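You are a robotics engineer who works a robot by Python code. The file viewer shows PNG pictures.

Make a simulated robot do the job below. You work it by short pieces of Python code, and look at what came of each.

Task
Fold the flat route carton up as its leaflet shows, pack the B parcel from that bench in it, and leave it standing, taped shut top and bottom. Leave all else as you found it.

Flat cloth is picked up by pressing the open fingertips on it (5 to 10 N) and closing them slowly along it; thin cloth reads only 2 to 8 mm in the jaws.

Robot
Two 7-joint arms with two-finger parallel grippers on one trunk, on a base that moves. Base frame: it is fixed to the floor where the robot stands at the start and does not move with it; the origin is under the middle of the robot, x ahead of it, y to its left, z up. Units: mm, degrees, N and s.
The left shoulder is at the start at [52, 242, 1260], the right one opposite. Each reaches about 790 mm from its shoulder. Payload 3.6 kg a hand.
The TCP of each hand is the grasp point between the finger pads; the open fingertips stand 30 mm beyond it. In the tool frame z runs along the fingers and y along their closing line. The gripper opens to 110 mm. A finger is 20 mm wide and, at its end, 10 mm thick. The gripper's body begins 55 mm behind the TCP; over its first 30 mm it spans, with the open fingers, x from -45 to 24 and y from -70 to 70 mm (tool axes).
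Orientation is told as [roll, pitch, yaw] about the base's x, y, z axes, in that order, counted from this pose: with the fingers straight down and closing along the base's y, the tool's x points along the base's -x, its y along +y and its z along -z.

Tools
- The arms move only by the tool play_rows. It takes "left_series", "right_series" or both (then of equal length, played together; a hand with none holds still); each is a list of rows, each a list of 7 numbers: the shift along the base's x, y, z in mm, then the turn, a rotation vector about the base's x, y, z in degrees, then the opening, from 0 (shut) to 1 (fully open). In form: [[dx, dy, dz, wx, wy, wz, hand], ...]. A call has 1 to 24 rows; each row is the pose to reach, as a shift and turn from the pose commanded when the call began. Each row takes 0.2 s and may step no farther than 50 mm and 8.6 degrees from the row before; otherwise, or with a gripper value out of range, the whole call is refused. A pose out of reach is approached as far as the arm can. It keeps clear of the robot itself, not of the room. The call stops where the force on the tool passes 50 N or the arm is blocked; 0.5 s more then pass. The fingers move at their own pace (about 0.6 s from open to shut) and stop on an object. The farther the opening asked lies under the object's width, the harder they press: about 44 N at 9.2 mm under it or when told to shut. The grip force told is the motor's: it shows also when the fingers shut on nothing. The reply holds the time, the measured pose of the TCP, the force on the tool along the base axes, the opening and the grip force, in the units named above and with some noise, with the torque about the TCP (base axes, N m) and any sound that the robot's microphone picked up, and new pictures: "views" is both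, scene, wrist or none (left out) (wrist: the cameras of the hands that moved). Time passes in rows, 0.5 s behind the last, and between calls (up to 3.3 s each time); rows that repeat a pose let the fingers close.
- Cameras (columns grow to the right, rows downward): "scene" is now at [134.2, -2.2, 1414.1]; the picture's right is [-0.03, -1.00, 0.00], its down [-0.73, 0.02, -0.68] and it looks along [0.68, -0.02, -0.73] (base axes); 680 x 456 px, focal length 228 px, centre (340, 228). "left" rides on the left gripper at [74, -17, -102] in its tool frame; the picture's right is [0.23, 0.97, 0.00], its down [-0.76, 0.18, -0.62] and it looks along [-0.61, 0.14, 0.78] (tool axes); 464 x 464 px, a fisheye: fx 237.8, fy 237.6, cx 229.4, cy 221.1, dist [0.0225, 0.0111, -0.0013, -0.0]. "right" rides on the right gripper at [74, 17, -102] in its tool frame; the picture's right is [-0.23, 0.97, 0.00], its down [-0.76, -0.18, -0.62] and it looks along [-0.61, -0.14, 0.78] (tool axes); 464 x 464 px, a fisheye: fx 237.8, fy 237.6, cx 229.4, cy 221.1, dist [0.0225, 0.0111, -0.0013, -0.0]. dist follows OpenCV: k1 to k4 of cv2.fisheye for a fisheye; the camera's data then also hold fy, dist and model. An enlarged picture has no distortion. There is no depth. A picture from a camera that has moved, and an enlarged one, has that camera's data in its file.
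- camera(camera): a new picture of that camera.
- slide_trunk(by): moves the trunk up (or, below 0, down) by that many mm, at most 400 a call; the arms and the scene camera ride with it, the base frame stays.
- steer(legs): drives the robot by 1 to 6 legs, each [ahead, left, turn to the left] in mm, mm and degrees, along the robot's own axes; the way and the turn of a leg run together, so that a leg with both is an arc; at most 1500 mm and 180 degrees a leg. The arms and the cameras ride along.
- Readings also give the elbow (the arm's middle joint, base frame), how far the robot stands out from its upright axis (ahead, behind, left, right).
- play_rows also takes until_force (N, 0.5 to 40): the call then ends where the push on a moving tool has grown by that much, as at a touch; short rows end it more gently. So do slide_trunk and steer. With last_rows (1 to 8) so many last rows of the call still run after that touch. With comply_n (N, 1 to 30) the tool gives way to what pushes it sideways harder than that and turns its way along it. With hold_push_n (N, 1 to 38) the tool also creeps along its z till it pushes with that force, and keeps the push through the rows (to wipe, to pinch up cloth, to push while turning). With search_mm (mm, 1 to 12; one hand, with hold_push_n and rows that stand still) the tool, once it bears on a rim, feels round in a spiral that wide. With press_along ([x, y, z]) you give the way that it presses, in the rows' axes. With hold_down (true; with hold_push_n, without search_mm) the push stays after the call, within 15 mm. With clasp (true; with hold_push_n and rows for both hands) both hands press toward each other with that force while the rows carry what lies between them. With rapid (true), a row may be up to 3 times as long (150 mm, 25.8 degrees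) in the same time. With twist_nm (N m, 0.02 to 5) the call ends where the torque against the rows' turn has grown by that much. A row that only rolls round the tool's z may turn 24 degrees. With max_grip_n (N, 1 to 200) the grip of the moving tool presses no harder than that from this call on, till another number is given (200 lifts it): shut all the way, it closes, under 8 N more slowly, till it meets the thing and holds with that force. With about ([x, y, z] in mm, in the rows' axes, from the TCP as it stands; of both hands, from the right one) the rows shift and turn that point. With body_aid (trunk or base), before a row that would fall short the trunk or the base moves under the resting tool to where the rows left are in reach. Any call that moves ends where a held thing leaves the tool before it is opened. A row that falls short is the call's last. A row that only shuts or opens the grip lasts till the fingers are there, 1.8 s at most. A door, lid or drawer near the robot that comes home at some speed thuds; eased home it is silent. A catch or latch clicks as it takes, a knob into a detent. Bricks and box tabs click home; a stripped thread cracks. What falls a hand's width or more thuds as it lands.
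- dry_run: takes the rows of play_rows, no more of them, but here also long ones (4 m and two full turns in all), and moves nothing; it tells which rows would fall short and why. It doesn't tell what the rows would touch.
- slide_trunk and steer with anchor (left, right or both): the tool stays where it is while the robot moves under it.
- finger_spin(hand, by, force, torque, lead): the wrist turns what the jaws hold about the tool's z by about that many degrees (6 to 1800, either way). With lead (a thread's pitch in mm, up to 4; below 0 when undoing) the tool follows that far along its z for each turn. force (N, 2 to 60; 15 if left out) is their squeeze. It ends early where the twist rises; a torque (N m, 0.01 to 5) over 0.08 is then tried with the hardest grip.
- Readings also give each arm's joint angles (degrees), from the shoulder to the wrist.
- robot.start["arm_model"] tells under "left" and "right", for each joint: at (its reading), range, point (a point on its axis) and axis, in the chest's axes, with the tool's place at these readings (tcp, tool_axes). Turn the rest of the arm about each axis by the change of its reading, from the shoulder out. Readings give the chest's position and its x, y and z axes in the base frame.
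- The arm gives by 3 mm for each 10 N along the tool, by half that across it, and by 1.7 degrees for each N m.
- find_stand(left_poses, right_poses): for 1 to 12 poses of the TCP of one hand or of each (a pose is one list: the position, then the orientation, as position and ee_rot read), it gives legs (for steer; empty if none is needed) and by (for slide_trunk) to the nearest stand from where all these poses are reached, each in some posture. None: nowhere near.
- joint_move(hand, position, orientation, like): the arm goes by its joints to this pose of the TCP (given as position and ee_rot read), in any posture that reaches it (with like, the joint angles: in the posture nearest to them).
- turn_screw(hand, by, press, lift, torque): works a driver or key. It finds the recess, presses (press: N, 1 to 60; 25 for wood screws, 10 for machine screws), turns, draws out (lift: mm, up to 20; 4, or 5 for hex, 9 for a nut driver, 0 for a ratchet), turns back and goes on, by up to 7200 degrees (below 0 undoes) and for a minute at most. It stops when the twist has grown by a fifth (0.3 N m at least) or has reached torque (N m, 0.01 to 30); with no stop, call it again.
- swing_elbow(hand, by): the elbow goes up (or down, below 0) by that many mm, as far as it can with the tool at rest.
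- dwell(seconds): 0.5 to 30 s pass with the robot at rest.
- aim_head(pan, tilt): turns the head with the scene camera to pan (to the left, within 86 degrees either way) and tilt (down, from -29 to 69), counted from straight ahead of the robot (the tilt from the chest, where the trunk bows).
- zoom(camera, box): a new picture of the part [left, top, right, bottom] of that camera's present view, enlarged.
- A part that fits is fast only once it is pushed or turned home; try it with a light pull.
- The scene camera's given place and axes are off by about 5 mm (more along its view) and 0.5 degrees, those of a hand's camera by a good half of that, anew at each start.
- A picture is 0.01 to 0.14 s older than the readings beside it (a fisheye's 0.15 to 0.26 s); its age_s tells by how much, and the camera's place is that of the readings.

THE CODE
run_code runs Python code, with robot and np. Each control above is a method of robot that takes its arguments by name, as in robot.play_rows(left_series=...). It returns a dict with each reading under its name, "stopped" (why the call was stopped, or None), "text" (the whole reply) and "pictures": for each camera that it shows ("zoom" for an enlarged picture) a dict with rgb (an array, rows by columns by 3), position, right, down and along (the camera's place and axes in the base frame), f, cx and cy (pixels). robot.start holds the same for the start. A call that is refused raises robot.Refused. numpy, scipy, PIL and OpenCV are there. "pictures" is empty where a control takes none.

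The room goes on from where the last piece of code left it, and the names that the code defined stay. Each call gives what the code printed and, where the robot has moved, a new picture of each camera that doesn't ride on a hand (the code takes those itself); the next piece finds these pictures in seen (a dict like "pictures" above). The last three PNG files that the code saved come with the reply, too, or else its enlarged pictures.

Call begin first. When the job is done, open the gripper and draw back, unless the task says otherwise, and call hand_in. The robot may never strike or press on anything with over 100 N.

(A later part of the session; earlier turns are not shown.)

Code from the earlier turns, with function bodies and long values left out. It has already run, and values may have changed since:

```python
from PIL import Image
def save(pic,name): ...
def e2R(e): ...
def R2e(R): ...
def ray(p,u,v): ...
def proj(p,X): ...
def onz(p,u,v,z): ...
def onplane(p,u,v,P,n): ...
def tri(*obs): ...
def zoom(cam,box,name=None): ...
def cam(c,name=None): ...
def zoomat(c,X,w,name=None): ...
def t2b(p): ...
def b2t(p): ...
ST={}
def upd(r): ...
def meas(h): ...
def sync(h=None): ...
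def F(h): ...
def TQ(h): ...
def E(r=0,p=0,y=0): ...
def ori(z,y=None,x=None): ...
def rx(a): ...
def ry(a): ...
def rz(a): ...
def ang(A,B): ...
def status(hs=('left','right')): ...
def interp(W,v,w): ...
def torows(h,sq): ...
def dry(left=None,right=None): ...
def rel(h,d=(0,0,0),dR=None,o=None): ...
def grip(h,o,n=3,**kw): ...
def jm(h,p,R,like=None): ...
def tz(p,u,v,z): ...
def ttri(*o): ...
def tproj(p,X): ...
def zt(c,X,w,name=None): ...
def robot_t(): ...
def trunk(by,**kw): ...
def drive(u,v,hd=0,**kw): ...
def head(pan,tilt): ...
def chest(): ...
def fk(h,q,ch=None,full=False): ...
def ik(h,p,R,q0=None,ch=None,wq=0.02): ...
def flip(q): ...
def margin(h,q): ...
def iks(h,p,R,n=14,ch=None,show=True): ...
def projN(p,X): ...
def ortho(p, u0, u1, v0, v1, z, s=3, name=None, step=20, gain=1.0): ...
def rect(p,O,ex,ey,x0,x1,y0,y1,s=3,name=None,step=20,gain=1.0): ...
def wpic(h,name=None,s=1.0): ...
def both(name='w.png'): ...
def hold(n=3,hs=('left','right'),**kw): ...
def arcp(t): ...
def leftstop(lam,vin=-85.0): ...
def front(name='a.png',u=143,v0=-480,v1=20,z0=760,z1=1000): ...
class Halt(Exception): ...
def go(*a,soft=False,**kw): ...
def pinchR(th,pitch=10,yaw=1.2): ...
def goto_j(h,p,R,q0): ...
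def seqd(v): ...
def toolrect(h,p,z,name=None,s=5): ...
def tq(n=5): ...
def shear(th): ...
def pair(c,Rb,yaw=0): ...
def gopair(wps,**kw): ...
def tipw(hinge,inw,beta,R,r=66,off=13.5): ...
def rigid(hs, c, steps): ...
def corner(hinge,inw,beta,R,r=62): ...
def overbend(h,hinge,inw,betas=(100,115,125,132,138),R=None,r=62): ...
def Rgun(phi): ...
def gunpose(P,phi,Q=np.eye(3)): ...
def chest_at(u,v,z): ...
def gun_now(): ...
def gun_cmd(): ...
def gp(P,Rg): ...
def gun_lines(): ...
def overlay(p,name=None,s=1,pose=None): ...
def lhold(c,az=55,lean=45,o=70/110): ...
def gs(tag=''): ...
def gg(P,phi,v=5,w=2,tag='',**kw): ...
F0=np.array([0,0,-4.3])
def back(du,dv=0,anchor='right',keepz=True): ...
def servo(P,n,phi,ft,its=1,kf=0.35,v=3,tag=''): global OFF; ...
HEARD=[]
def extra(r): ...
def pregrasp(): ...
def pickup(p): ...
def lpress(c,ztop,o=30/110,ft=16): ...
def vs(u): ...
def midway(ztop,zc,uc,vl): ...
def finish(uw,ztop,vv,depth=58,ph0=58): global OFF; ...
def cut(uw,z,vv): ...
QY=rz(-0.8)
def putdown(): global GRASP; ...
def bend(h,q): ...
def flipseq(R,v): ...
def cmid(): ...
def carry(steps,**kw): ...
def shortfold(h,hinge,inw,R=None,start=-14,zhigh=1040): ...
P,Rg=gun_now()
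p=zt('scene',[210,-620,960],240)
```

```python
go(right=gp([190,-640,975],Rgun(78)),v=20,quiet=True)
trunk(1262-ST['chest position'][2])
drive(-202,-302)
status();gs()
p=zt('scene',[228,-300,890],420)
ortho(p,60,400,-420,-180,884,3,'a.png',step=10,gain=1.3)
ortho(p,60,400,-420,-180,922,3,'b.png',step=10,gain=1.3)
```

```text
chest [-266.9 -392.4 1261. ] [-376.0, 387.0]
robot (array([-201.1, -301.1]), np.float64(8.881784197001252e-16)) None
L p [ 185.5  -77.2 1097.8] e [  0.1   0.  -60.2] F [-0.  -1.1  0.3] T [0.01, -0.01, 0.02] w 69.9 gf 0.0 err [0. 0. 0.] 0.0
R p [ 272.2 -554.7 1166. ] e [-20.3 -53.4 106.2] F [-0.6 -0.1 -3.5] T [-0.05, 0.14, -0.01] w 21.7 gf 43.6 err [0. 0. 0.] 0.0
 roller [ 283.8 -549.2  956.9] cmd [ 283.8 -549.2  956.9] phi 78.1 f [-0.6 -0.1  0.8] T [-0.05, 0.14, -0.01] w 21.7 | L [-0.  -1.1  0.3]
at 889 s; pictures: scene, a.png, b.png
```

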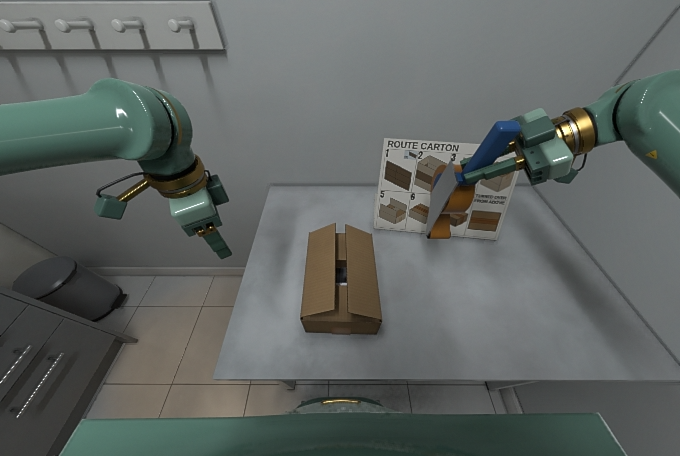

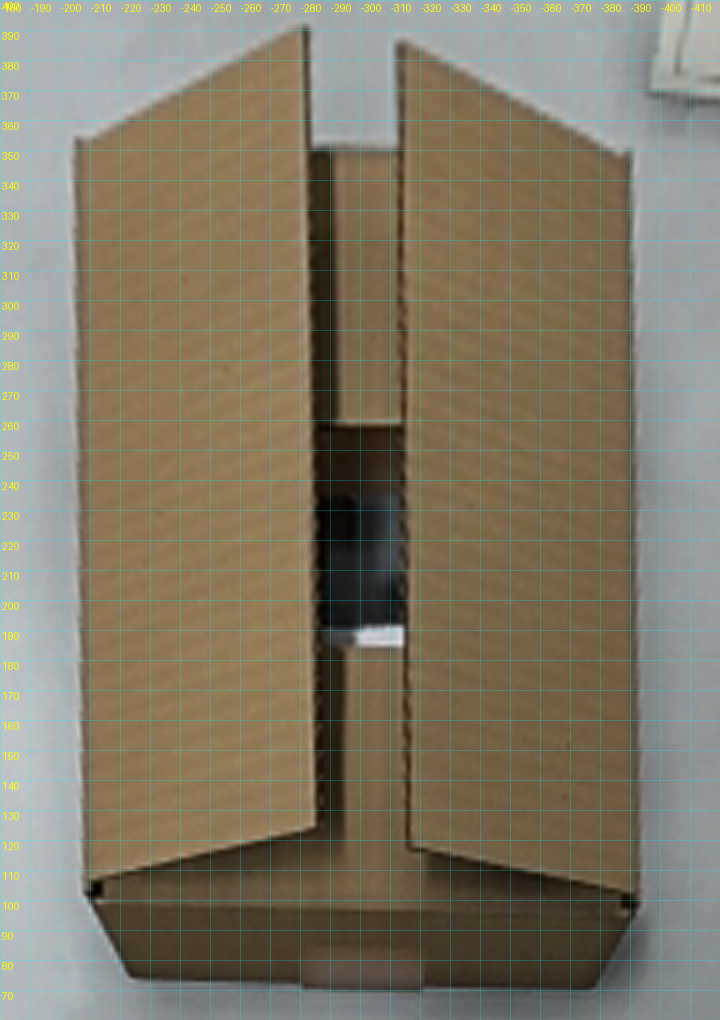

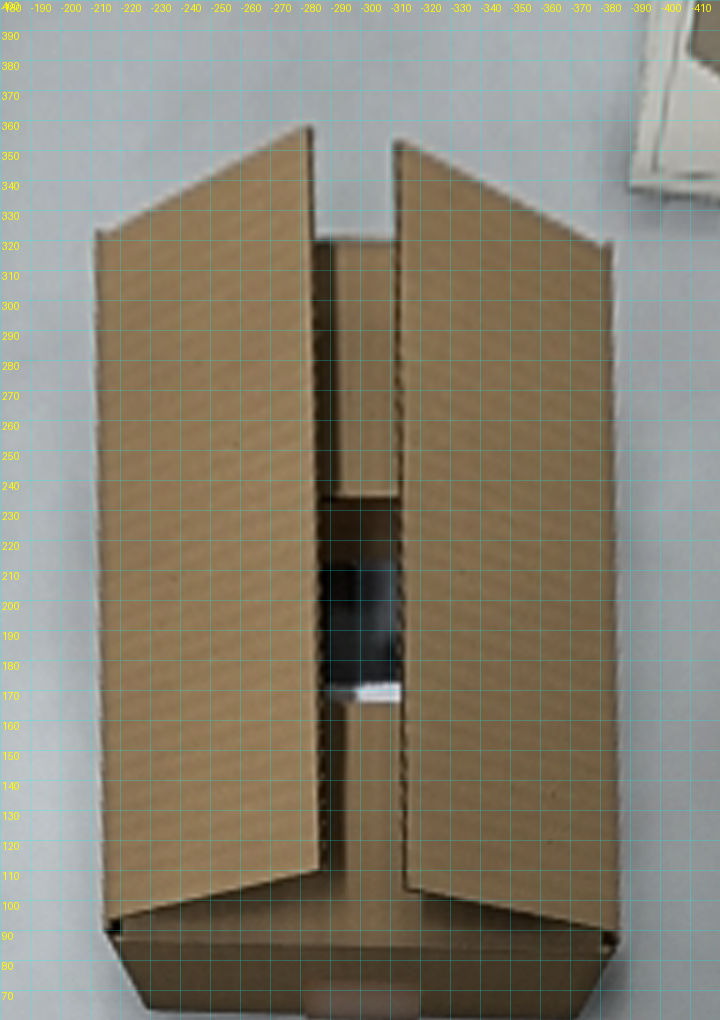

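```python
ztop=884
def vs(u): return -300.7-(350-u)*0.012
go(left=[lhold([160,-220,1030],o=72/110),lhold([153,-300.5,ztop+65],o=72/110)],v=25)
go(left=lhold([153,-300.5,ztop+45],o=72/110),v=6,quiet=True);status(('left',))
p=zt('scene',[200,-300,900],330,'a.png')
```

```text
L p [ 146.4 -286.7  976.8] e [ -0.1 -44.9 -54.8] F [0.1 0.3 0.1] T [-0.01, -0.03, -0.03] w 71.0 gf 0.0 err [ 1.5  2.2 -0.5] 0.2
L p [ 144.1 -288.4  956.1] e [ -0.2 -44.9 -54.8] F [ 0.6 -0.1  0.3] T [-0.04, 0.02, -0.03] w 71.0 gf 0.1 err [-0.8  0.5 -1.2] 0.2
at 893 s; pictures: scene, a.png
```

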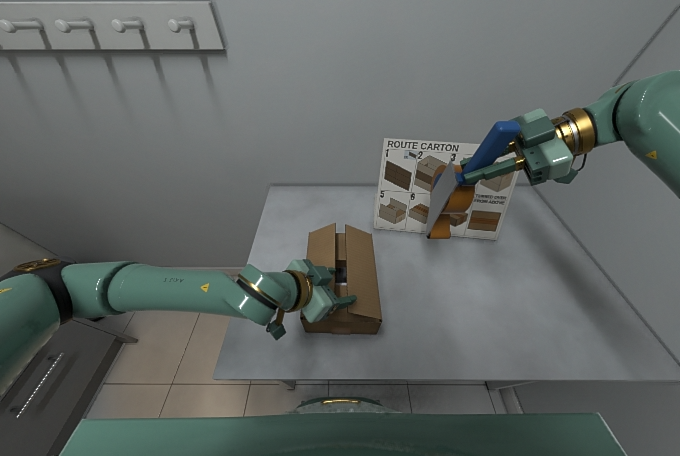

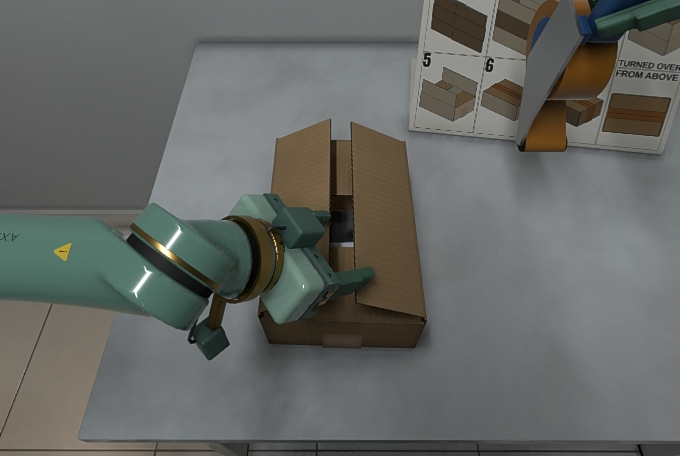

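```python
for dz in [32,20,10,4]:
    go(left=lhold([153,-300.5,ztop+dz],o=72/110),v=4,quiet=True);print(dz,F('left'))
    if F('left')[2]>12: break
for i in range(8):
    go(left=rel('left',[0,0,-2.0]),v=2.5,quiet=True);print(F('left'),meas('left')[0])
    if F('left')[2]>18: break
status(('left',))
p=zt('scene',[228,-300,890],420,'a.png')
ortho(p,60,400,-420,-180,884,3,'b.png',step=10,gain=1.3)
```

```text
32 [0.4 0.5 2.2]
20 [ 0.4 -1.1  4.2]
10 [ 0.6 -0.2  5.9]
4 [ 1.3 -0.6  5.8]
[ 0.1 -1.4  6.3] [ 144.3 -289.9  916. ]
[ 0.9 -1.   5.8] [ 145.7 -289.9  914.8]
[ 1.5 -1.2  7. ] [ 144.8 -290.6  912.7]
[ 1.8 -1.5 10.4] [ 144.6 -290.5  912.4]
[ 0.9 -3.1 13.6] [ 144.6 -290.5  912.3]
[-0.1 -0.3 18. ] [ 144.5 -288.   911.8]
[-0.5  0.5 24.9] [ 142.9 -289.4  910.8]
L p [ 142.9 -289.4  910.8] e [  0.1 -46.3 -55.2] F [-0.5  0.5 24.9] T [-0.24, -0.26, 0.01] w 70.8 gf 0.0 err [-1.9 -0.5  8.5] 1.3
at 900 s; pictures: scene, a.png, b.png
```

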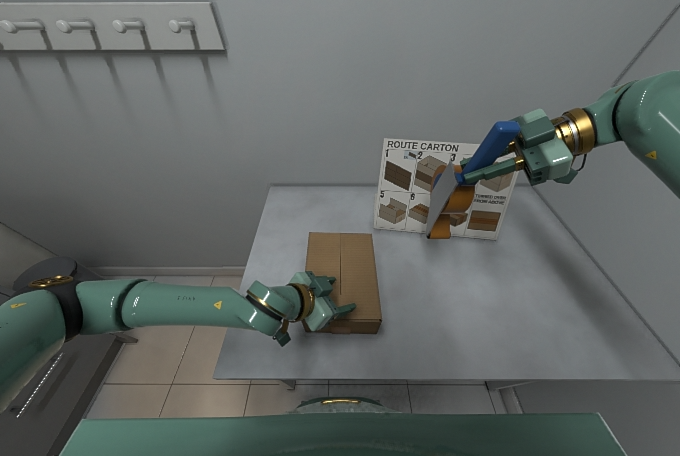

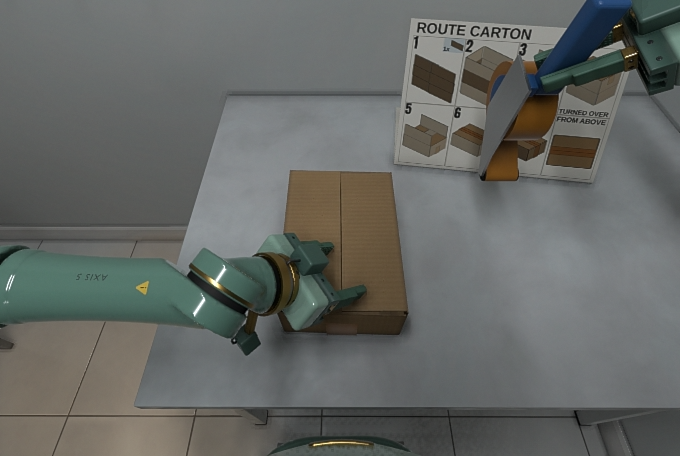

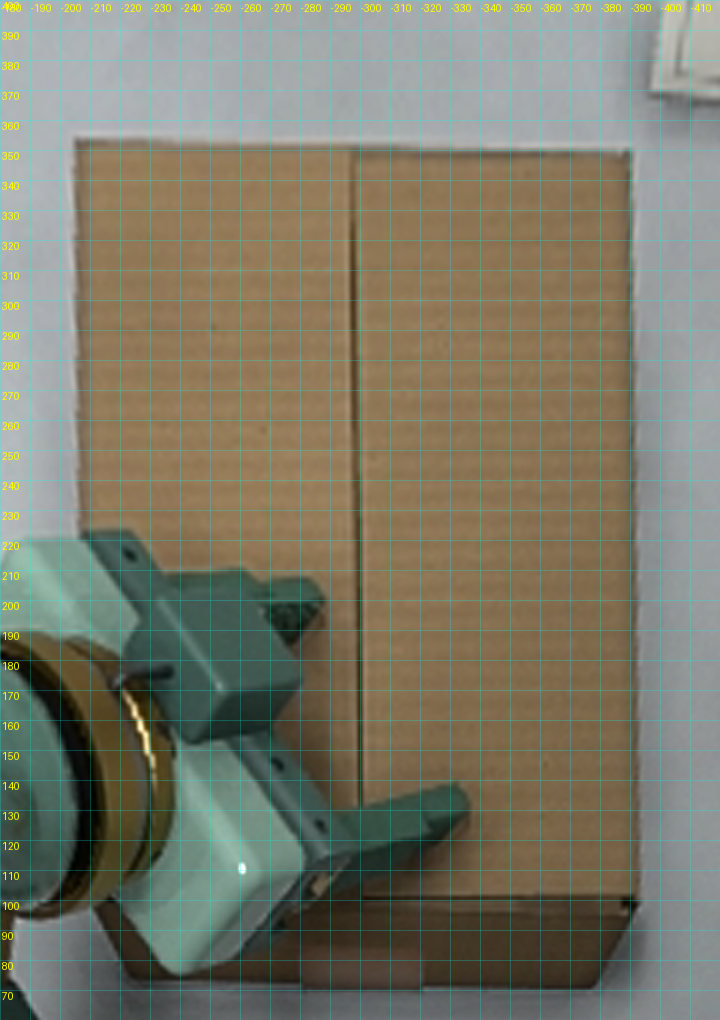

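```python
QY=np.eye(3)
wps=[gp([335,-430,950],Rgun(82)),gp([382,-300.5,930],Rgun(85)),gp([382,-300.5,ztop+10],Rgun(85))]
print(dry(right=wps+[gp([379,-300.5,ztop-59],Rgun(85))]))
go(right=wps,v=20,w=4)
hold(2,('right',));gs()
p=zt('scene',[340,-300,900],260,'a.png');overlay(p,'a.png')
print(ST['right_joint angles'])
```

```text
every row is in reach
{'stopped': None, 'text': 'every row is in reach', 'every row is in reach': '', 'pictures': {}}
R p [ 395.8 -305.3 1106. ] e [ -8.4 -54.4  97. ] F [ 0.6 -0.3 -3.8] T [-0.03, 0.09, -0.02] w 21.7 gf 44.5 err [0.  0.2 3. ] 0.4
R p [ 395.8 -305.4 1106. ] e [ -8.6 -54.5  96.7] F [ 0.   0.3 -4.4] T [0.01, 0.14, 0.01] w 21.7 gf 44.3 err [-0.   0.1  3. ] 0.4
 roller [ 381.9 -301.   897. ] cmd [ 382.  -300.5  894. ] phi 85.0 f [ 0.   0.3 -0.1] T [0.01, 0.14, 0.01] w 21.7 | L [ 0.2 -0.8 24.9]
[72.1, 15.4, -51.6, 62.3, 121.5, -83.0, -35.8]
at 905 s; pictures: scene, a.png
```

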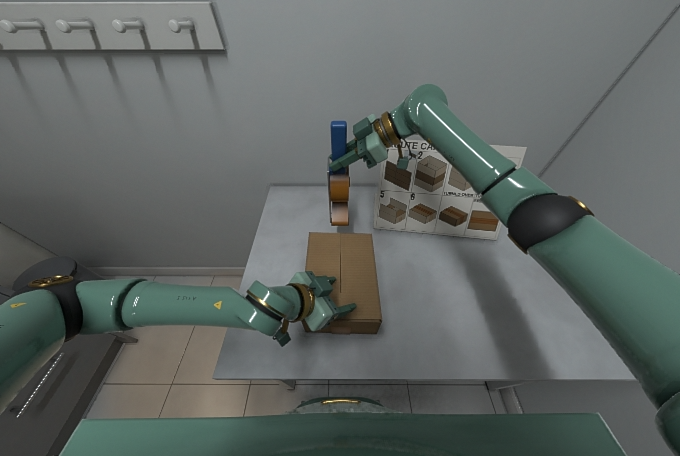

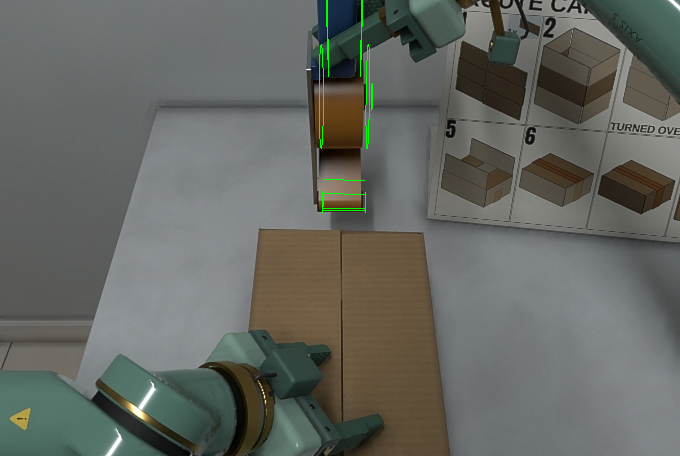

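```python
def vs(u): return -302.0-(350-u)*0.012
gg([381,-302,ztop-25],85,v=8)
gg([379,-302,ztop-59],85,v=6)
hold(2,('right',));gs()
zz=gun_now()[0][2]-(ztop-59)
zc=ztop-59-np.clip(zz,-2,2)
for u in np.arange(373,350,-2.0):
    f=gg([u,-302,zc],85,v=2)
    if f[0]>4.5: break
uf=u
p=zt('scene',[340,-300,880],260,'a.png')
```

```text
roller [ 383.  -300.6  861.1] cmd [ 381. -302.  859.] phi 85.0 f [-0.3  0.6 -0.5] T [-0.02, 0.1, -0.02] w 21.7 | L [ 0.1 -0.6 23.4]
 roller [ 381.4 -300.7  826. ] cmd [ 379. -302.  825.] phi 85.0 f [ 1.1 -0.2 -0.2] T [0.02, 0.1, 0.0] w 21.7 | L [-0.4  0.1 24.1]
R p [ 395.2 -304.8 1035.3] e [ -8.6 -54.5  96.8] F [ 0.9 -0.  -5. ] T [-0.04, 0.09, -0.01] w 21.7 gf 44.0 err [2.4 2.2 1.3] 0.3
 roller [ 381.3 -300.4  826.3] cmd [ 379. -302.  825.] phi 85.0 f [ 0.9 -0.  -0.7] T [-0.04, 0.09, -0.01] w 21.7 | L [ 0.4  0.7 24. ]
 roller [ 374.3 -302.6  823.8] cmd [ 373.  -302.   823.7] phi 85.0 f [ 0.6 -0.3  0.4] T [-0.0, 0.14, -0.01] w 21.7 | L [-0.3 -0.2 24.4]
 roller [ 372.2 -302.8  824. ] cmd [ 371.  -302.   823.7] phi 85.0 f [-0.8  0.9  0.3] T [-0.03, 0.07, -0.01] w 21.7 | L [ 1.2  0.2 24.6]
 roller [ 371.1 -302.2  825.5] cmd [ 369.  -302.   823.7] phi 85.0 f [0.2 0.1 0.9] T [-0.04, 0.11, -0.01] w 21.7 | L [-0.1 -0.4 23.5]
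 roller [ 367.6 -300.8  823.8] cmd [ 367.  -302.   823.7] phi 85.1 f [0.1 0.6 0.7] T [-0.05, 0.11, 0.04] w 21.7 | L [ 0.8  0.8 24.3]
 roller [ 367.5 -300.5  824. ] cmd [ 365.  -302.   823.7] phi 85.0 f [-0.5  0.3  0.9] T [0.0, 0.08, -0.03] w 21.7 | L [-0.3 -0.2 24.3]
 roller [ 365.7 -302.6  825.3] cmd [ 363.  -302.   823.7] phi 85.0 f [0.6 0.5 0.2] T [-0.05, 0.14, 0.0] w 21.7 | L [-0.3  0.4 23.8]
 roller [ 364.4 -301.8  824.8] cmd [ 361.  -302.   823.7] phi 84.5 f [1.9 0.1 0.6] T [-0.04, -0.18, 0.03] w 21.7 | L [ 0.3  0.8 24.6]
 roller [ 365.3 -302.5  825.8] cmd [ 359.  -302.   823.7] phi 84.2 f [ 2.4 -0.3  0.3] T [-0.03, -0.38, -0.09] w 21.7 | L [ 0.3  0.5 25.2]
 roller [ 365.3 -301.2  824.4] cmd [ 357.  -302.   823.7] phi 83.7 f [ 3.1 -0.7  1.1] T [-0.09, -0.6, -0.03] w 21.7 | L [-0.5 -0.  25.1]
   >> heard: rip
 roller [ 366.2 -301.   825.1] cmd [ 355.  -302.   823.7] phi 83.3 f [ 3.8  0.1 -0.6] T [0.02, -0.8, -0.05] w 21.7 | L [-0.3 -0.4 23.6]
 roller [ 364.6 -301.6  824.4] cmd [ 353.  -302.   823.7] phi 82.9 f [ 6.5 -0.3  0.7] T [-0.04, -1.05, -0.11] w 21.7 | L [-0.2 -0.2 25. ]
at 915 s; pictures: scene, a.png
```

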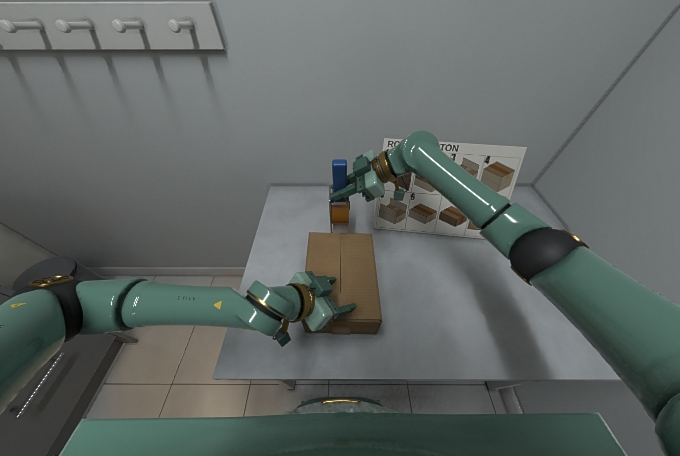

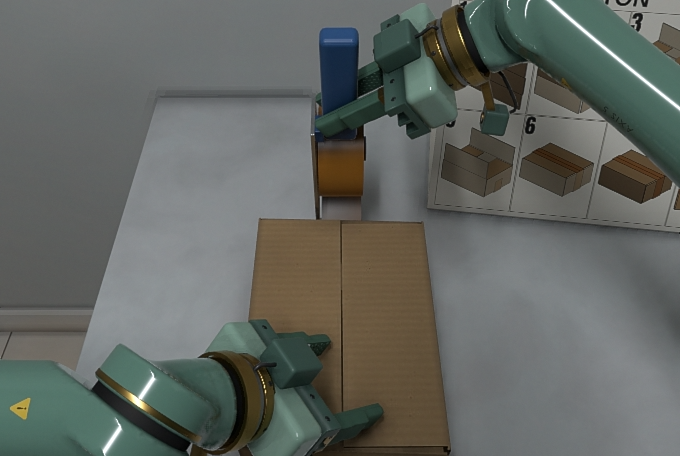

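```python
uc=353.3
for z in [829,835,841,847,853,859,865,871,877]:
    f=gg([uc,-302,z],85,v=3)
    uc+=np.clip(0.3*(f[0]-5.3),-1,1)
    if np.linalg.norm(f)>14: break
print(uc)
p=zt('scene',[340,-300,880],260,'a.png')
```

```text
roller [ 364.4 -301.8  830.2] cmd [ 353.3 -302.   829. ] phi 83.0 f [ 5.  -0.5  0.4] T [-0.11, -0.99, -0.08] w 21.7 | L [ 0.   0.  25.7]
   >> heard: snap, rip
 roller [ 363.2 -303.2  835.3] cmd [ 353.2 -302.   835. ] phi 83.0 f [4.  0.1 0.1] T [-0.11, -0.96, -0.07] w 21.7 | L [-0.1 -1.1 24.7]
 roller [ 364.8 -301.6  843.3] cmd [ 352.8 -302.   841. ] phi 83.0 f [6.8 0.3 1.2] T [-0.17, -1.04, -0.09] w 21.7 | L [-0.1  0.1 25.5]
   >> heard: rip
 roller [ 364.5 -300.   848.4] cmd [ 353.3 -302.   847. ] phi 83.0 f [5.5 0.2 0.2] T [-0.09, -1.01, -0.08] w 21.7 | L [-0.5  0.5 24.8]
 roller [ 363.  -303.4  854.6] cmd [ 353.3 -302.   853. ] phi 83.0 f [ 4.9 -0.1  0.1] T [-0.1, -1.01, -0.08] w 21.7 | L [ 0.2 -0.4 24.3]
 roller [ 363.9 -301.7  859.7] cmd [ 353.2 -302.   859. ] phi 82.9 f [ 5.2 -0.3 -0.2] T [-0.13, -1.1, -0.09] w 21.7 | L [ 0.4 -0.3 24.6]
 roller [ 363.2 -304.   864.8] cmd [ 353.2 -302.   865. ] phi 83.2 f [5.7 0.2 0.1] T [-0.07, -0.95, -0.06] w 21.7 | L [-0.2 -0.1 25.5]
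   >> heard: rip
 roller [ 363.4 -303.1  870.3] cmd [ 353.3 -302.   871. ] phi 83.2 f [ 4.7 -0.7  0.5] T [-0.11, -0.95, -0.1] w 21.7 | L [-0.2  0.5 24.6]
 roller [ 363.7 -302.   878.5] cmd [ 353.1 -302.   877. ] phi 82.9 f [6.7 0.1 0.2] T [-0.07, -1.02, -0.13] w 21.7 | L [-0.2 -1.2 24.7]
353.54557669839494
at 923 s; pictures: scene, a.png
```

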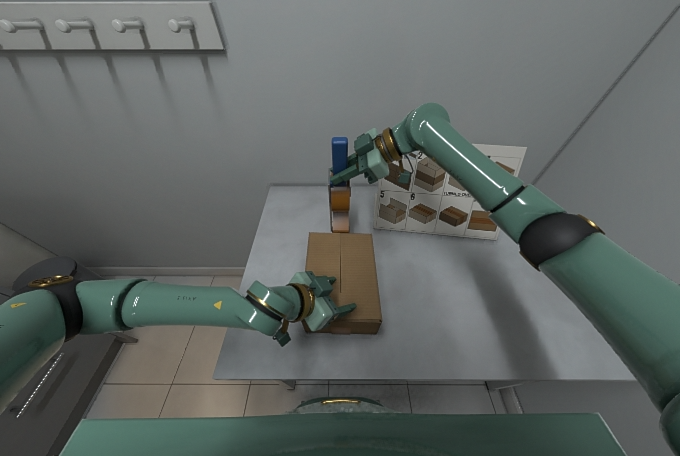

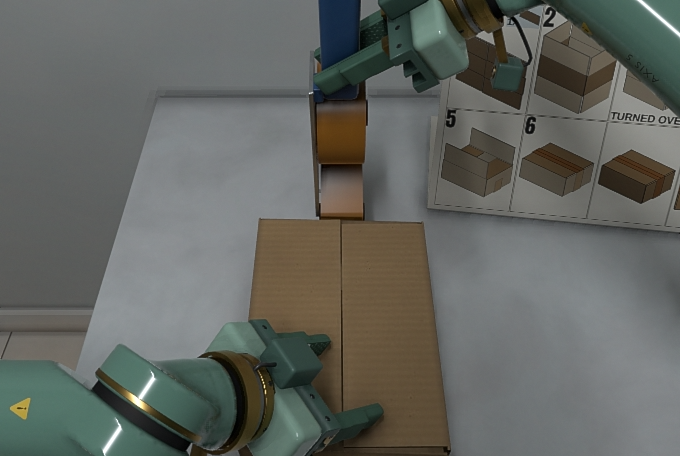

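```python
print(HEARD)
p=cam('right');Image.fromarray(p['rgb']).resize((928,928),Image.LANCZOS).save('a.png')
print(b2t(p['position']))
p=zt('right',[354,-300,850],200,'b.png')
```

```text
['heard: snap', 'heard: rip', 'heard: rip', 'heard: rip', 'heard: rip', 'heard: rip', 'heard: rip', 'heard: rip', 'heard: rip', 'heard: rip', 'heard: rip', 'heard: rip', 'heard: rip', 'heard: rip', 'heard: rip', 'heard: rip', 'heard: rip', 'heard: rip', 'heard: rip', 'heard: snap', 'heard: rip', 'heard: snap, rip', 'heard: rip', 'heard: rip']
[ 353.  -432.5 1085.1]
at 923 s; pictures: a.png, b.png
```

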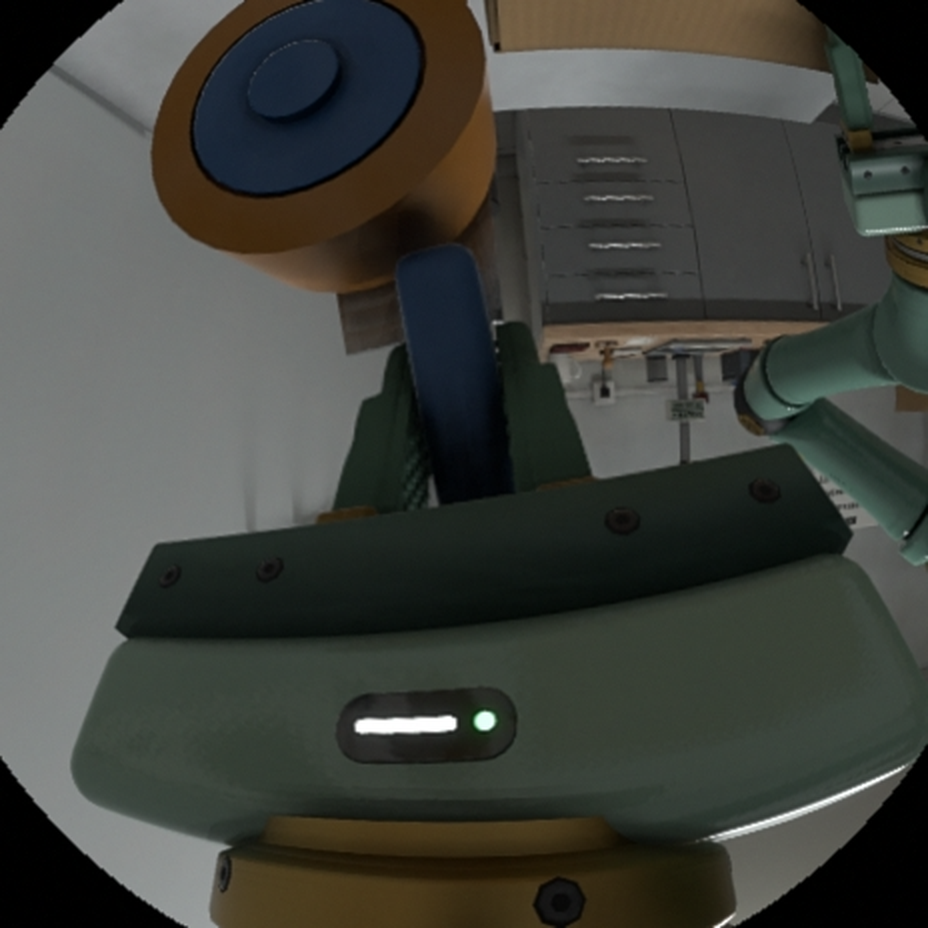

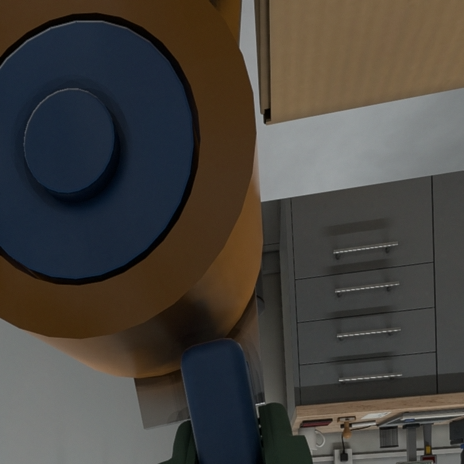

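```python
uw=352.3
for u,z in [(353.2,ztop-3),(uw,ztop+1),(uw-1,ztop+5),(uw-3,ztop+8),(uw-6,ztop+9.5),(uw-11,ztop+9.3),(uw-18,ztop+9)]:
    f=gg([u,-302,z],85,v=2.5)
    if np.linalg.norm(f)>18: break
p=zt('scene',[320,-300,890],260,'a.png')
```

```text
roller [ 363.9 -303.2  882.2] cmd [ 353.2 -302.   881. ] phi 83.1 f [ 4.9 -0.   0.5] T [-0.07, -0.97, -0.08] w 21.7 | L [-0.4 -0.5 24.8]
   >> heard: rip
 roller [ 361.3 -302.5  886.9] cmd [ 352.3 -302.   885. ] phi 83.4 f [ 4.3 -0.7  3.2] T [-0.03, -0.84, -0.09] w 21.7 | L [ 0.   0.1 24.9]
 roller [ 359.  -300.6  889.7] cmd [ 351.3 -302.   889. ] phi 83.6 f [ 3.  -0.5  2. ] T [-0.01, -0.75, -0.08] w 21.7 | L [ 0.1  0.7 25.6]
 roller [ 355.5 -300.2  895.7] cmd [ 349.3 -302.   892. ] phi 84.1 f [2.6 0.7 4.1] T [-0.02, -0.36, -0.02] w 21.7 | L [ 1.  -0.4 23.5]
 roller [ 347.6 -300.8  896.7] cmd [ 346.3 -302.   893.5] phi 85.1 f [ 1.1 -0.3  5.2] T [0.05, 0.03, 0.01] w 21.7 | L [-0.2 -0.3 23.7]
 roller [ 343.4 -301.   896.7] cmd [ 341.3 -302.   893.3] phi 84.8 f [ 1.1 -0.4  8.7] T [0.05, -0.04, -0.01] w 21.7 | L [ 1.2  0.4 24.4]
 roller [ 335.9 -301.1  898.1] cmd [ 334.3 -302.   893. ] phi 84.8 f [ 0.7 -0.4 10. ] T [0.01, -0.0, -0.04] w 21.7 | L [ 0.6  0.2 23.8]
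at 929 s; pictures: scene, a.png
```

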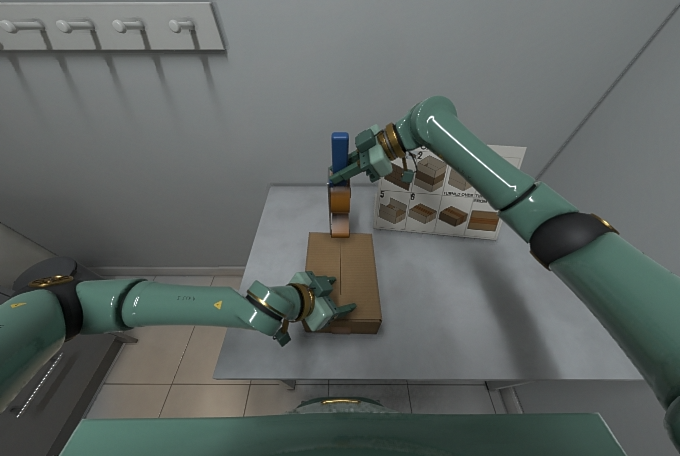

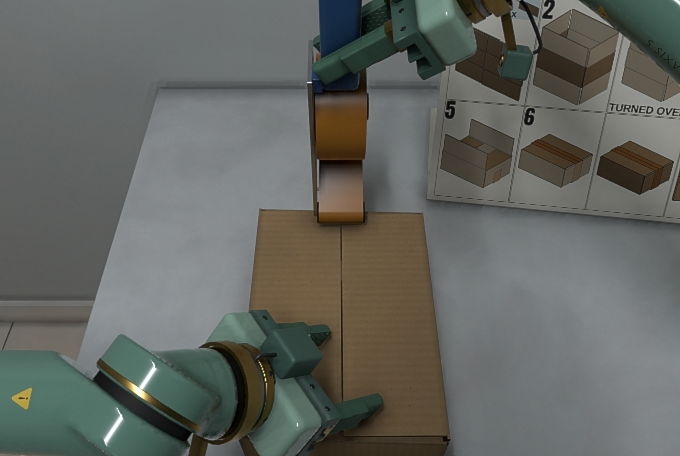

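```python
zc=893.0
for u in [322,308,294,280,266,252,242,234]:
    f=gg([u,vs(u),zc],85,v=4)
    zc+=np.clip((f[2]-10.5)*0.25,-1.5,1.5)
    if np.linalg.norm(f)>20 or abs(f[0])>5: break
print(zc)
p=zt('scene',[260,-300,890],300,'a.png')
```

```text
>> heard: rip
 roller [ 322.9 -301.9  898. ] cmd [ 322.  -302.3  893. ] phi 84.9 f [1.  0.3 8.8] T [-0.03, 0.0, -0.02] w 21.7 | L [ 0.8  0.3 22.6]
 roller [ 309.9 -302.1  897.7] cmd [ 308.  -302.5  892.6] phi 84.8 f [ 1.7 -1.   9.3] T [0.04, -0.03, -0.01] w 21.7 | L [-0.  -0.2 24.1]
   >> heard: rip
 roller [ 297.9 -300.9  896.5] cmd [ 294.  -302.7  892.3] phi 84.7 f [ 0.7 -0.3 11.2] T [0.02, -0.0, 0.01] w 21.7 | L [ 0.2  0.8 24. ]
   >> heard: rip
 roller [ 282.  -301.   897.4] cmd [ 280.  -302.8  892.5] phi 84.8 f [ 0.7 -1.  10.5] T [0.06, 0.0, -0.01] w 21.7 | L [ 0.1  0.1 23.9]
 roller [ 266.9 -300.5  897.3] cmd [ 266.  -303.   892.5] phi 84.8 f [ 0.8 -0.3 10.7] T [0.05, 0.0, 0.02] w 21.7 | L [ 0.1 -0.  23.4]
   >> heard: rip
 roller [ 254.3 -301.   895.5] cmd [ 252.  -303.2  892.5] phi 84.7 f [ 1.4  0.4 11. ] T [0.01, -0.03, -0.02] w 21.7 | L [ 0.   0.9 24. ]
 roller [ 244.2 -301.5  897. ] cmd [ 242.  -303.3  892.6] phi 84.7 f [ 1.7  0.3 11.1] T [0.05, -0.01, 0.02] w 21.7 | L [-0.8 -0.1 23.3]
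   >> heard: rip
 roller [ 235.2 -302.8  897.7] cmd [ 234.  -303.4  892.8] phi 84.9 f [ 1.  -0.5  6.8] T [0.01, 0.03, -0.01] w 21.7 | L [ 0.4  0.  24.2]
891.85
at 938 s; pictures: scene, a.png
```

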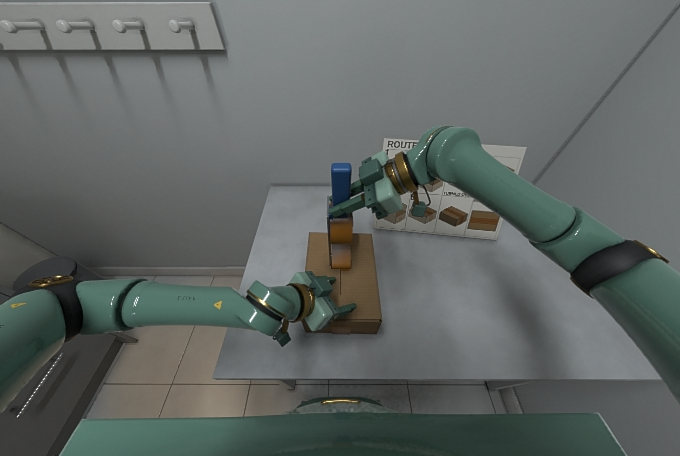

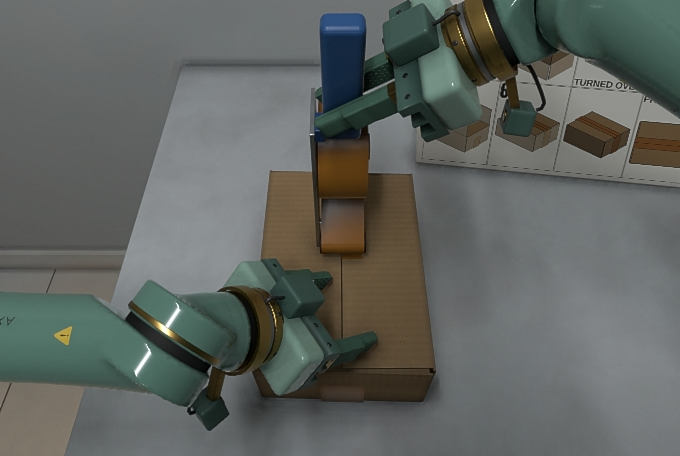

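```python
for i in range(4):
    f=gg([232,vs(232),zc],85,v=2)
    if f[2]>10.5: break
    zc-=1.0
zc=midway(ztop,zc,232,-233)
print(zc)
p=zt('scene',[228,-300,890],330,'a.png')
```

```text
roller [ 232.4 -302.3  895.8] cmd [ 232.  -303.4  891.9] phi 84.7 f [ 1.6 -1.2 12.3] T [0.05, -0.03, -0.01] w 21.7 | L [ 0.7  0.7 23.1]
None (array([-292.5, -293.1]), np.float64(0.10000000000000053))
after drive roller [ 232.  -301.3  896.8] cmd [ 232.  -301.3  896.8] phi 85.0 f [ 1.1 -0.3 13.2] T [-0.04, 0.14, 0.01] w 21.7 | L [ 0.1 -0.1  0.6]
[66.3, 26.1, -52.8, 85.0, 118.9, -77.9, -26.8]
 roller [ 231.8 -304.3  897.2] cmd [ 232.  -303.4  896.8] phi 80.4 f [-0.6  0.4  6. ] T [0.08, 0.17, 0.03] w 21.7 | L [-0.5 -0.8  0.2]
 roller [ 231.8 -303.   896.8] cmd [ 232.  -303.4  896.3] phi 74.1 f [-0.5 -0.   6.2] T [-0.03, 0.13, 0.02] w 21.7 | L [-0.3 -0.2 -0.3]
 roller [ 233.  -304.2  898.4] cmd [ 232.  -303.4  895.9] phi 67.8 f [0.1 0.6 6.1] T [-0.01, -0.12, 0.02] w 21.7 | L [0.4 0.7 1. ]
 roller [ 230.9 -303.3  897.7] cmd [ 232.  -303.4  895.4] phi 61.5 f [-0.4 -0.6  7.8] T [-0.0, -0.24, 0.0] w 21.7 | L [-0.2 -0.2  0.3]
None (array([-414.3, -280.9]), np.float64(0.5000000000000009))
after drive roller [ 231.3 -302.4  897.5] cmd [ 231.3 -302.4  897.5] phi 61.5 f [-1.2  0.8  8.6] T [0.18, -0.25, 0.04] w 21.7 | L [-0.1 -0.5  0.4]
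[60.5, 26.5, -48.7, 86.8, 103.5, -65.5, -48.1]
L p [ 153.  -224.4  912.3] e [  0.1 -46.3 -54.8] F [-0.8 -0.7 18.9] T [-0.26, -0.18, -0.02] w 30.0 gf 0.0 err [ 1.1 -3.  10. ] 1.3
 roller [ 232.5 -303.6  897.6] cmd [ 232.  -303.4  897.8] phi 61.7 f [-0.1 -0.2  0.9] T [-0.02, 0.28, 0.0] w 21.7 | L [-0.8  0.5 19.4]
 roller [ 232.9 -303.4  897.5] cmd [ 232.  -303.4  896.3] phi 61.7 f [-0.2 -0.4  1.7] T [0.0, 0.16, 0.0] w 21.7 | L [ 0.6  0.7 18. ]
 roller [ 233.3 -303.2  897.5] cmd [ 232.  -303.4  894.8] phi 61.1 f [-0.3 -0.3  6.9] T [-0.03, -0.04, 0.0] w 21.7 | L [ 0.8 -0.1 18.8]
 roller [ 233.7 -303.7  897.4] cmd [ 232.  -303.4  893.3] phi 60.9 f [-0.8 -0.8  8. ] T [-0.03, -0.13, -0.01] w 21.7 | L [ 0.8 -0.  18.5]
 roller [ 236.2 -304.   896.9] cmd [ 232.  -303.4  891.8] phi 60.5 f [-1.  -1.  11.5] T [-0.11, -0.35, -0.06] w 21.7 | L [ 1.1 -0.  18.1]
891.8037695318512
at 960 s; pictures: scene, a.png
```

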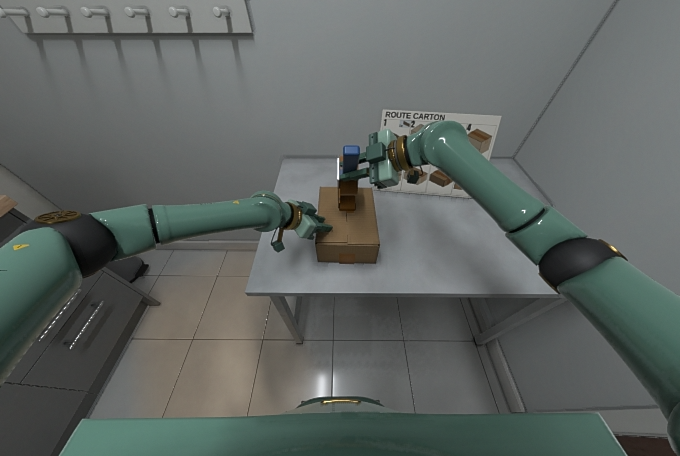

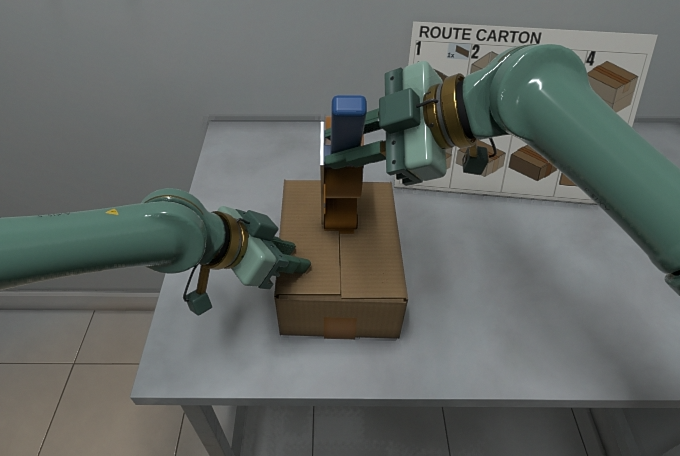

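```python
for u in [220,206,192,178,164,150,136,124,114]:
    f=gg([u,vs(u)+0.5,zc],62,v=4)
    zc+=np.clip((f[2]-10.5)*0.25,-1.5,1.5)
    if np.linalg.norm(f)>20 or abs(f[0])>5: break
print(zc)
p=zt('scene',[160,-300,880],260,'a.png')
ortho(p,60,400,-420,-180,884,3,'b.png',step=10,gain=1.3)
```

```text
roller [ 226.3 -302.4  896.9] cmd [ 220.  -303.1  891.8] phi 60.1 f [1.3 0.5 8.6] T [0.01, -0.6, 0.03] w 21.7 | L [-1.1 -0.3 19.7]
   >> heard: rip
 roller [ 211.4 -304.4  897. ] cmd [ 206.  -303.2  891.3] phi 60.0 f [ 1.2 -0.7  9.6] T [-0.08, -0.67, -0.02] w 21.7 | L [-0.8 -0.4 19.1]
   >> heard: rip
 roller [ 199.  -302.5  896.1] cmd [ 192.  -303.4  891.1] phi 60.0 f [ 1.2 -0.5  9.5] T [-0.01, -0.56, -0.06] w 21.7 | L [-0.2  0.1 18. ]
 roller [ 184.5 -305.8  897.8] cmd [ 178.  -303.6  890.9] phi 60.1 f [ 1.1 -0.   9. ] T [0.01, -0.6, -0.03] w 21.7 | L [-0.3  0.3 18.5]
   >> heard: rip
 roller [ 172.1 -304.5  897.6] cmd [ 164.  -303.7  890.5] phi 59.6 f [ 1.1 -1.1  9.4] T [0.02, -0.73, 0.02] w 21.7 | L [-0.7  0.4 18.6]
 roller [ 156.9 -305.   896.4] cmd [ 150.  -303.9  890.2] phi 59.5 f [ 0.3 -0.6 10.5] T [-0.06, -0.81, -0.04] w 21.7 | L [ 0.  -0.5 17.5]
   >> heard: rip
 roller [ 144.  -305.1  897.1] cmd [ 136.  -304.1  890.2] phi 59.5 f [ 1.1  0.2 10.1] T [-0.01, -0.79, -0.04] w 21.7 | L [-0.7 -0.5 18.6]
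   >> heard: rip
 roller [ 131.3 -304.5  897.5] cmd [ 124.  -304.2  890.1] phi 59.7 f [ 1.9 -0.1 10.9] T [0.01, -0.84, -0.02] w 21.7 | L [-0.3 -0.5 18.4]
 roller [ 120.2 -304.9  897.3] cmd [ 114.  -304.3  890.2] phi 59.6 f [ 1.3  0.6 10.9] T [-0.03, -0.85, -0.02] w 21.7 | L [-0.1 -0.2 18.4]
890.3037695318512
at 970 s; pictures: scene, a.png, b.png
```

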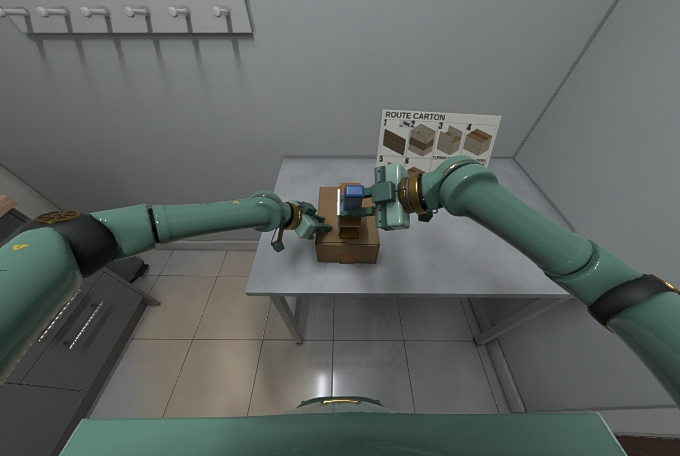

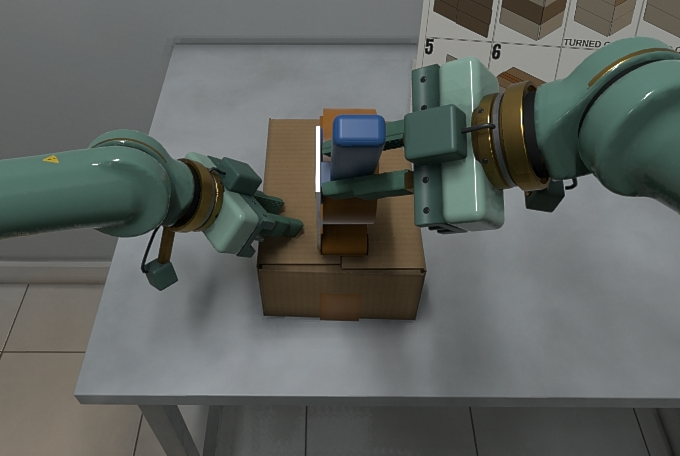

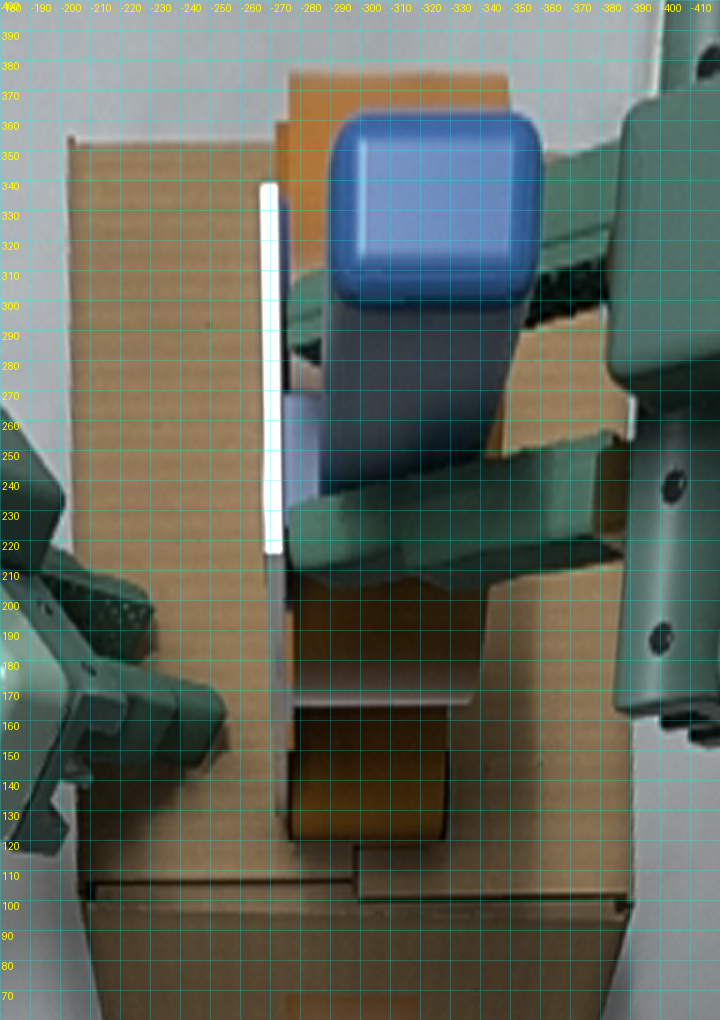

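```python
print(ST['right_joint angles'])
n0=len(HEARD)
finish(98,ztop,-303,depth=46)
print(HEARD[n0:])
p=zt('scene',[100,-300,860],260,'a.png')
print(ST['right_joint angles'])
```

```text
[50.5, 38.1, -50.3, 117.7, 87.0, -59.9, -28.4]
   >> heard: rip
 roller [ 110.  -303.2  897.5] cmd [ 104.8 -302.4  888.9] phi 55.5 f [ 1.  -0.  11.3] T [0.02, -0.99, -0.03] w 21.7 | L [-0.1 -1.1 18.6]
 roller [ 103.4 -302.   896.4] cmd [  97.3 -302.3  890.1] phi 52.9 f [0.9 0.6 9.1] T [0.04, -0.75, 0.01] w 21.7 | L [-1.  -0.2 18.1]
20 roller [  97.3 -303.2  896.5] cmd [  90.  -302.9  889.9] phi 49.6 f [ 1.  -1.3  9.8] T [-0.08, -0.9, 0.01] w 21.7 | L [-0.2  0.  18.5]
40 roller [  83.8 -303.5  888.9] cmd [  84.1 -302.7  887.8] phi 47.9 f [-0.7 -0.2 -0.1] T [-0.02, 0.29, 0.0] w 21.7 | L [ 0.4 -0.9 18.8]
60 roller [  82.8 -302.8  883.4] cmd [  85.7 -302.5  885.5] phi 43.2 f [-2.   0.3  1.4] T [0.01, 0.54, -0.01] w 21.7 | L [-0.2  0.2 18.9]
   >> heard: rip
75 roller [  82.  -302.8  880.6] cmd [  87.4 -302.6  884.9] phi 39.9 f [-3.4  0.1  0.4] T [-0.02, 0.9, 0.0] w 21.7 | L [-0.4  0.3 18.9]
90 roller [  82.5 -304.6  879.8] cmd [  88.6 -302.7  883.9] phi 36.9 f [-4.1  0.8  1.2] T [-0.03, 0.94, -0.01] w 21.7 | L [ 0.1 -0.5 17.7]
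 roller [  81.8 -303.3  873.6] cmd [  89.3 -301.7  877.6] phi 36.1 f [-4.2  0.8 -1.2] T [0.01, 1.0, 0.01] w 21.7 | L [-0.8 -1.4 18.1]
 roller [  83.4 -301.5  867.4] cmd [  89.7 -301.5  871.8] phi 36.3 f [-5.2  1.   1.5] T [-0.01, 1.15, -0.01] w 21.7 | L [-0.2  0.3 18.4]
   >> heard: rip
 roller [  83.3 -301.9  860.5] cmd [  89.7 -302.4  866.1] phi 36.4 f [-5.2  1.2  0.3] T [0.03, 1.12, 0.05] w 21.7 | L [ 0.2 -0.5 18.6]
 roller [  82.9 -303.3  854.9] cmd [  89.7 -303.1  861. ] phi 36.5 f [-6.   1.3  1. ] T [0.04, 1.21, 0.01] w 21.7 | L [-0.3 -0.1 17.9]
 roller [  83.5 -303.9  851.1] cmd [  89.4 -302.9  855.7] phi 36.4 f [-6.2 -0.8  0.1] T [0.01, 1.13, -0.01] w 21.7 | L [ 0.5  0.2 18.6]
   >> heard: rip
 roller [  83.8 -302.3  845.7] cmd [  88.9 -302.4  849. ] phi 36.1 f [-5.2 -0.1  1.3] T [0.07, 0.99, 0.04] w 21.7 | L [ 1.2  0.2 18.8]
 roller [  83.3 -304.   837.6] cmd [  88.9 -302.8  842. ] phi 36.1 f [-6.3  0.   1.5] T [0.02, 1.05, -0.01] w 21.7 | L [ 0.4  0.8 18. ]
['heard: rip', 'heard: rip', 'heard: rip', 'heard: rip']
[16.1, 42.6, -52.2, 131.5, 35.7, -34.5, -42.0]
at 988 s; pictures: scene, a.png
```

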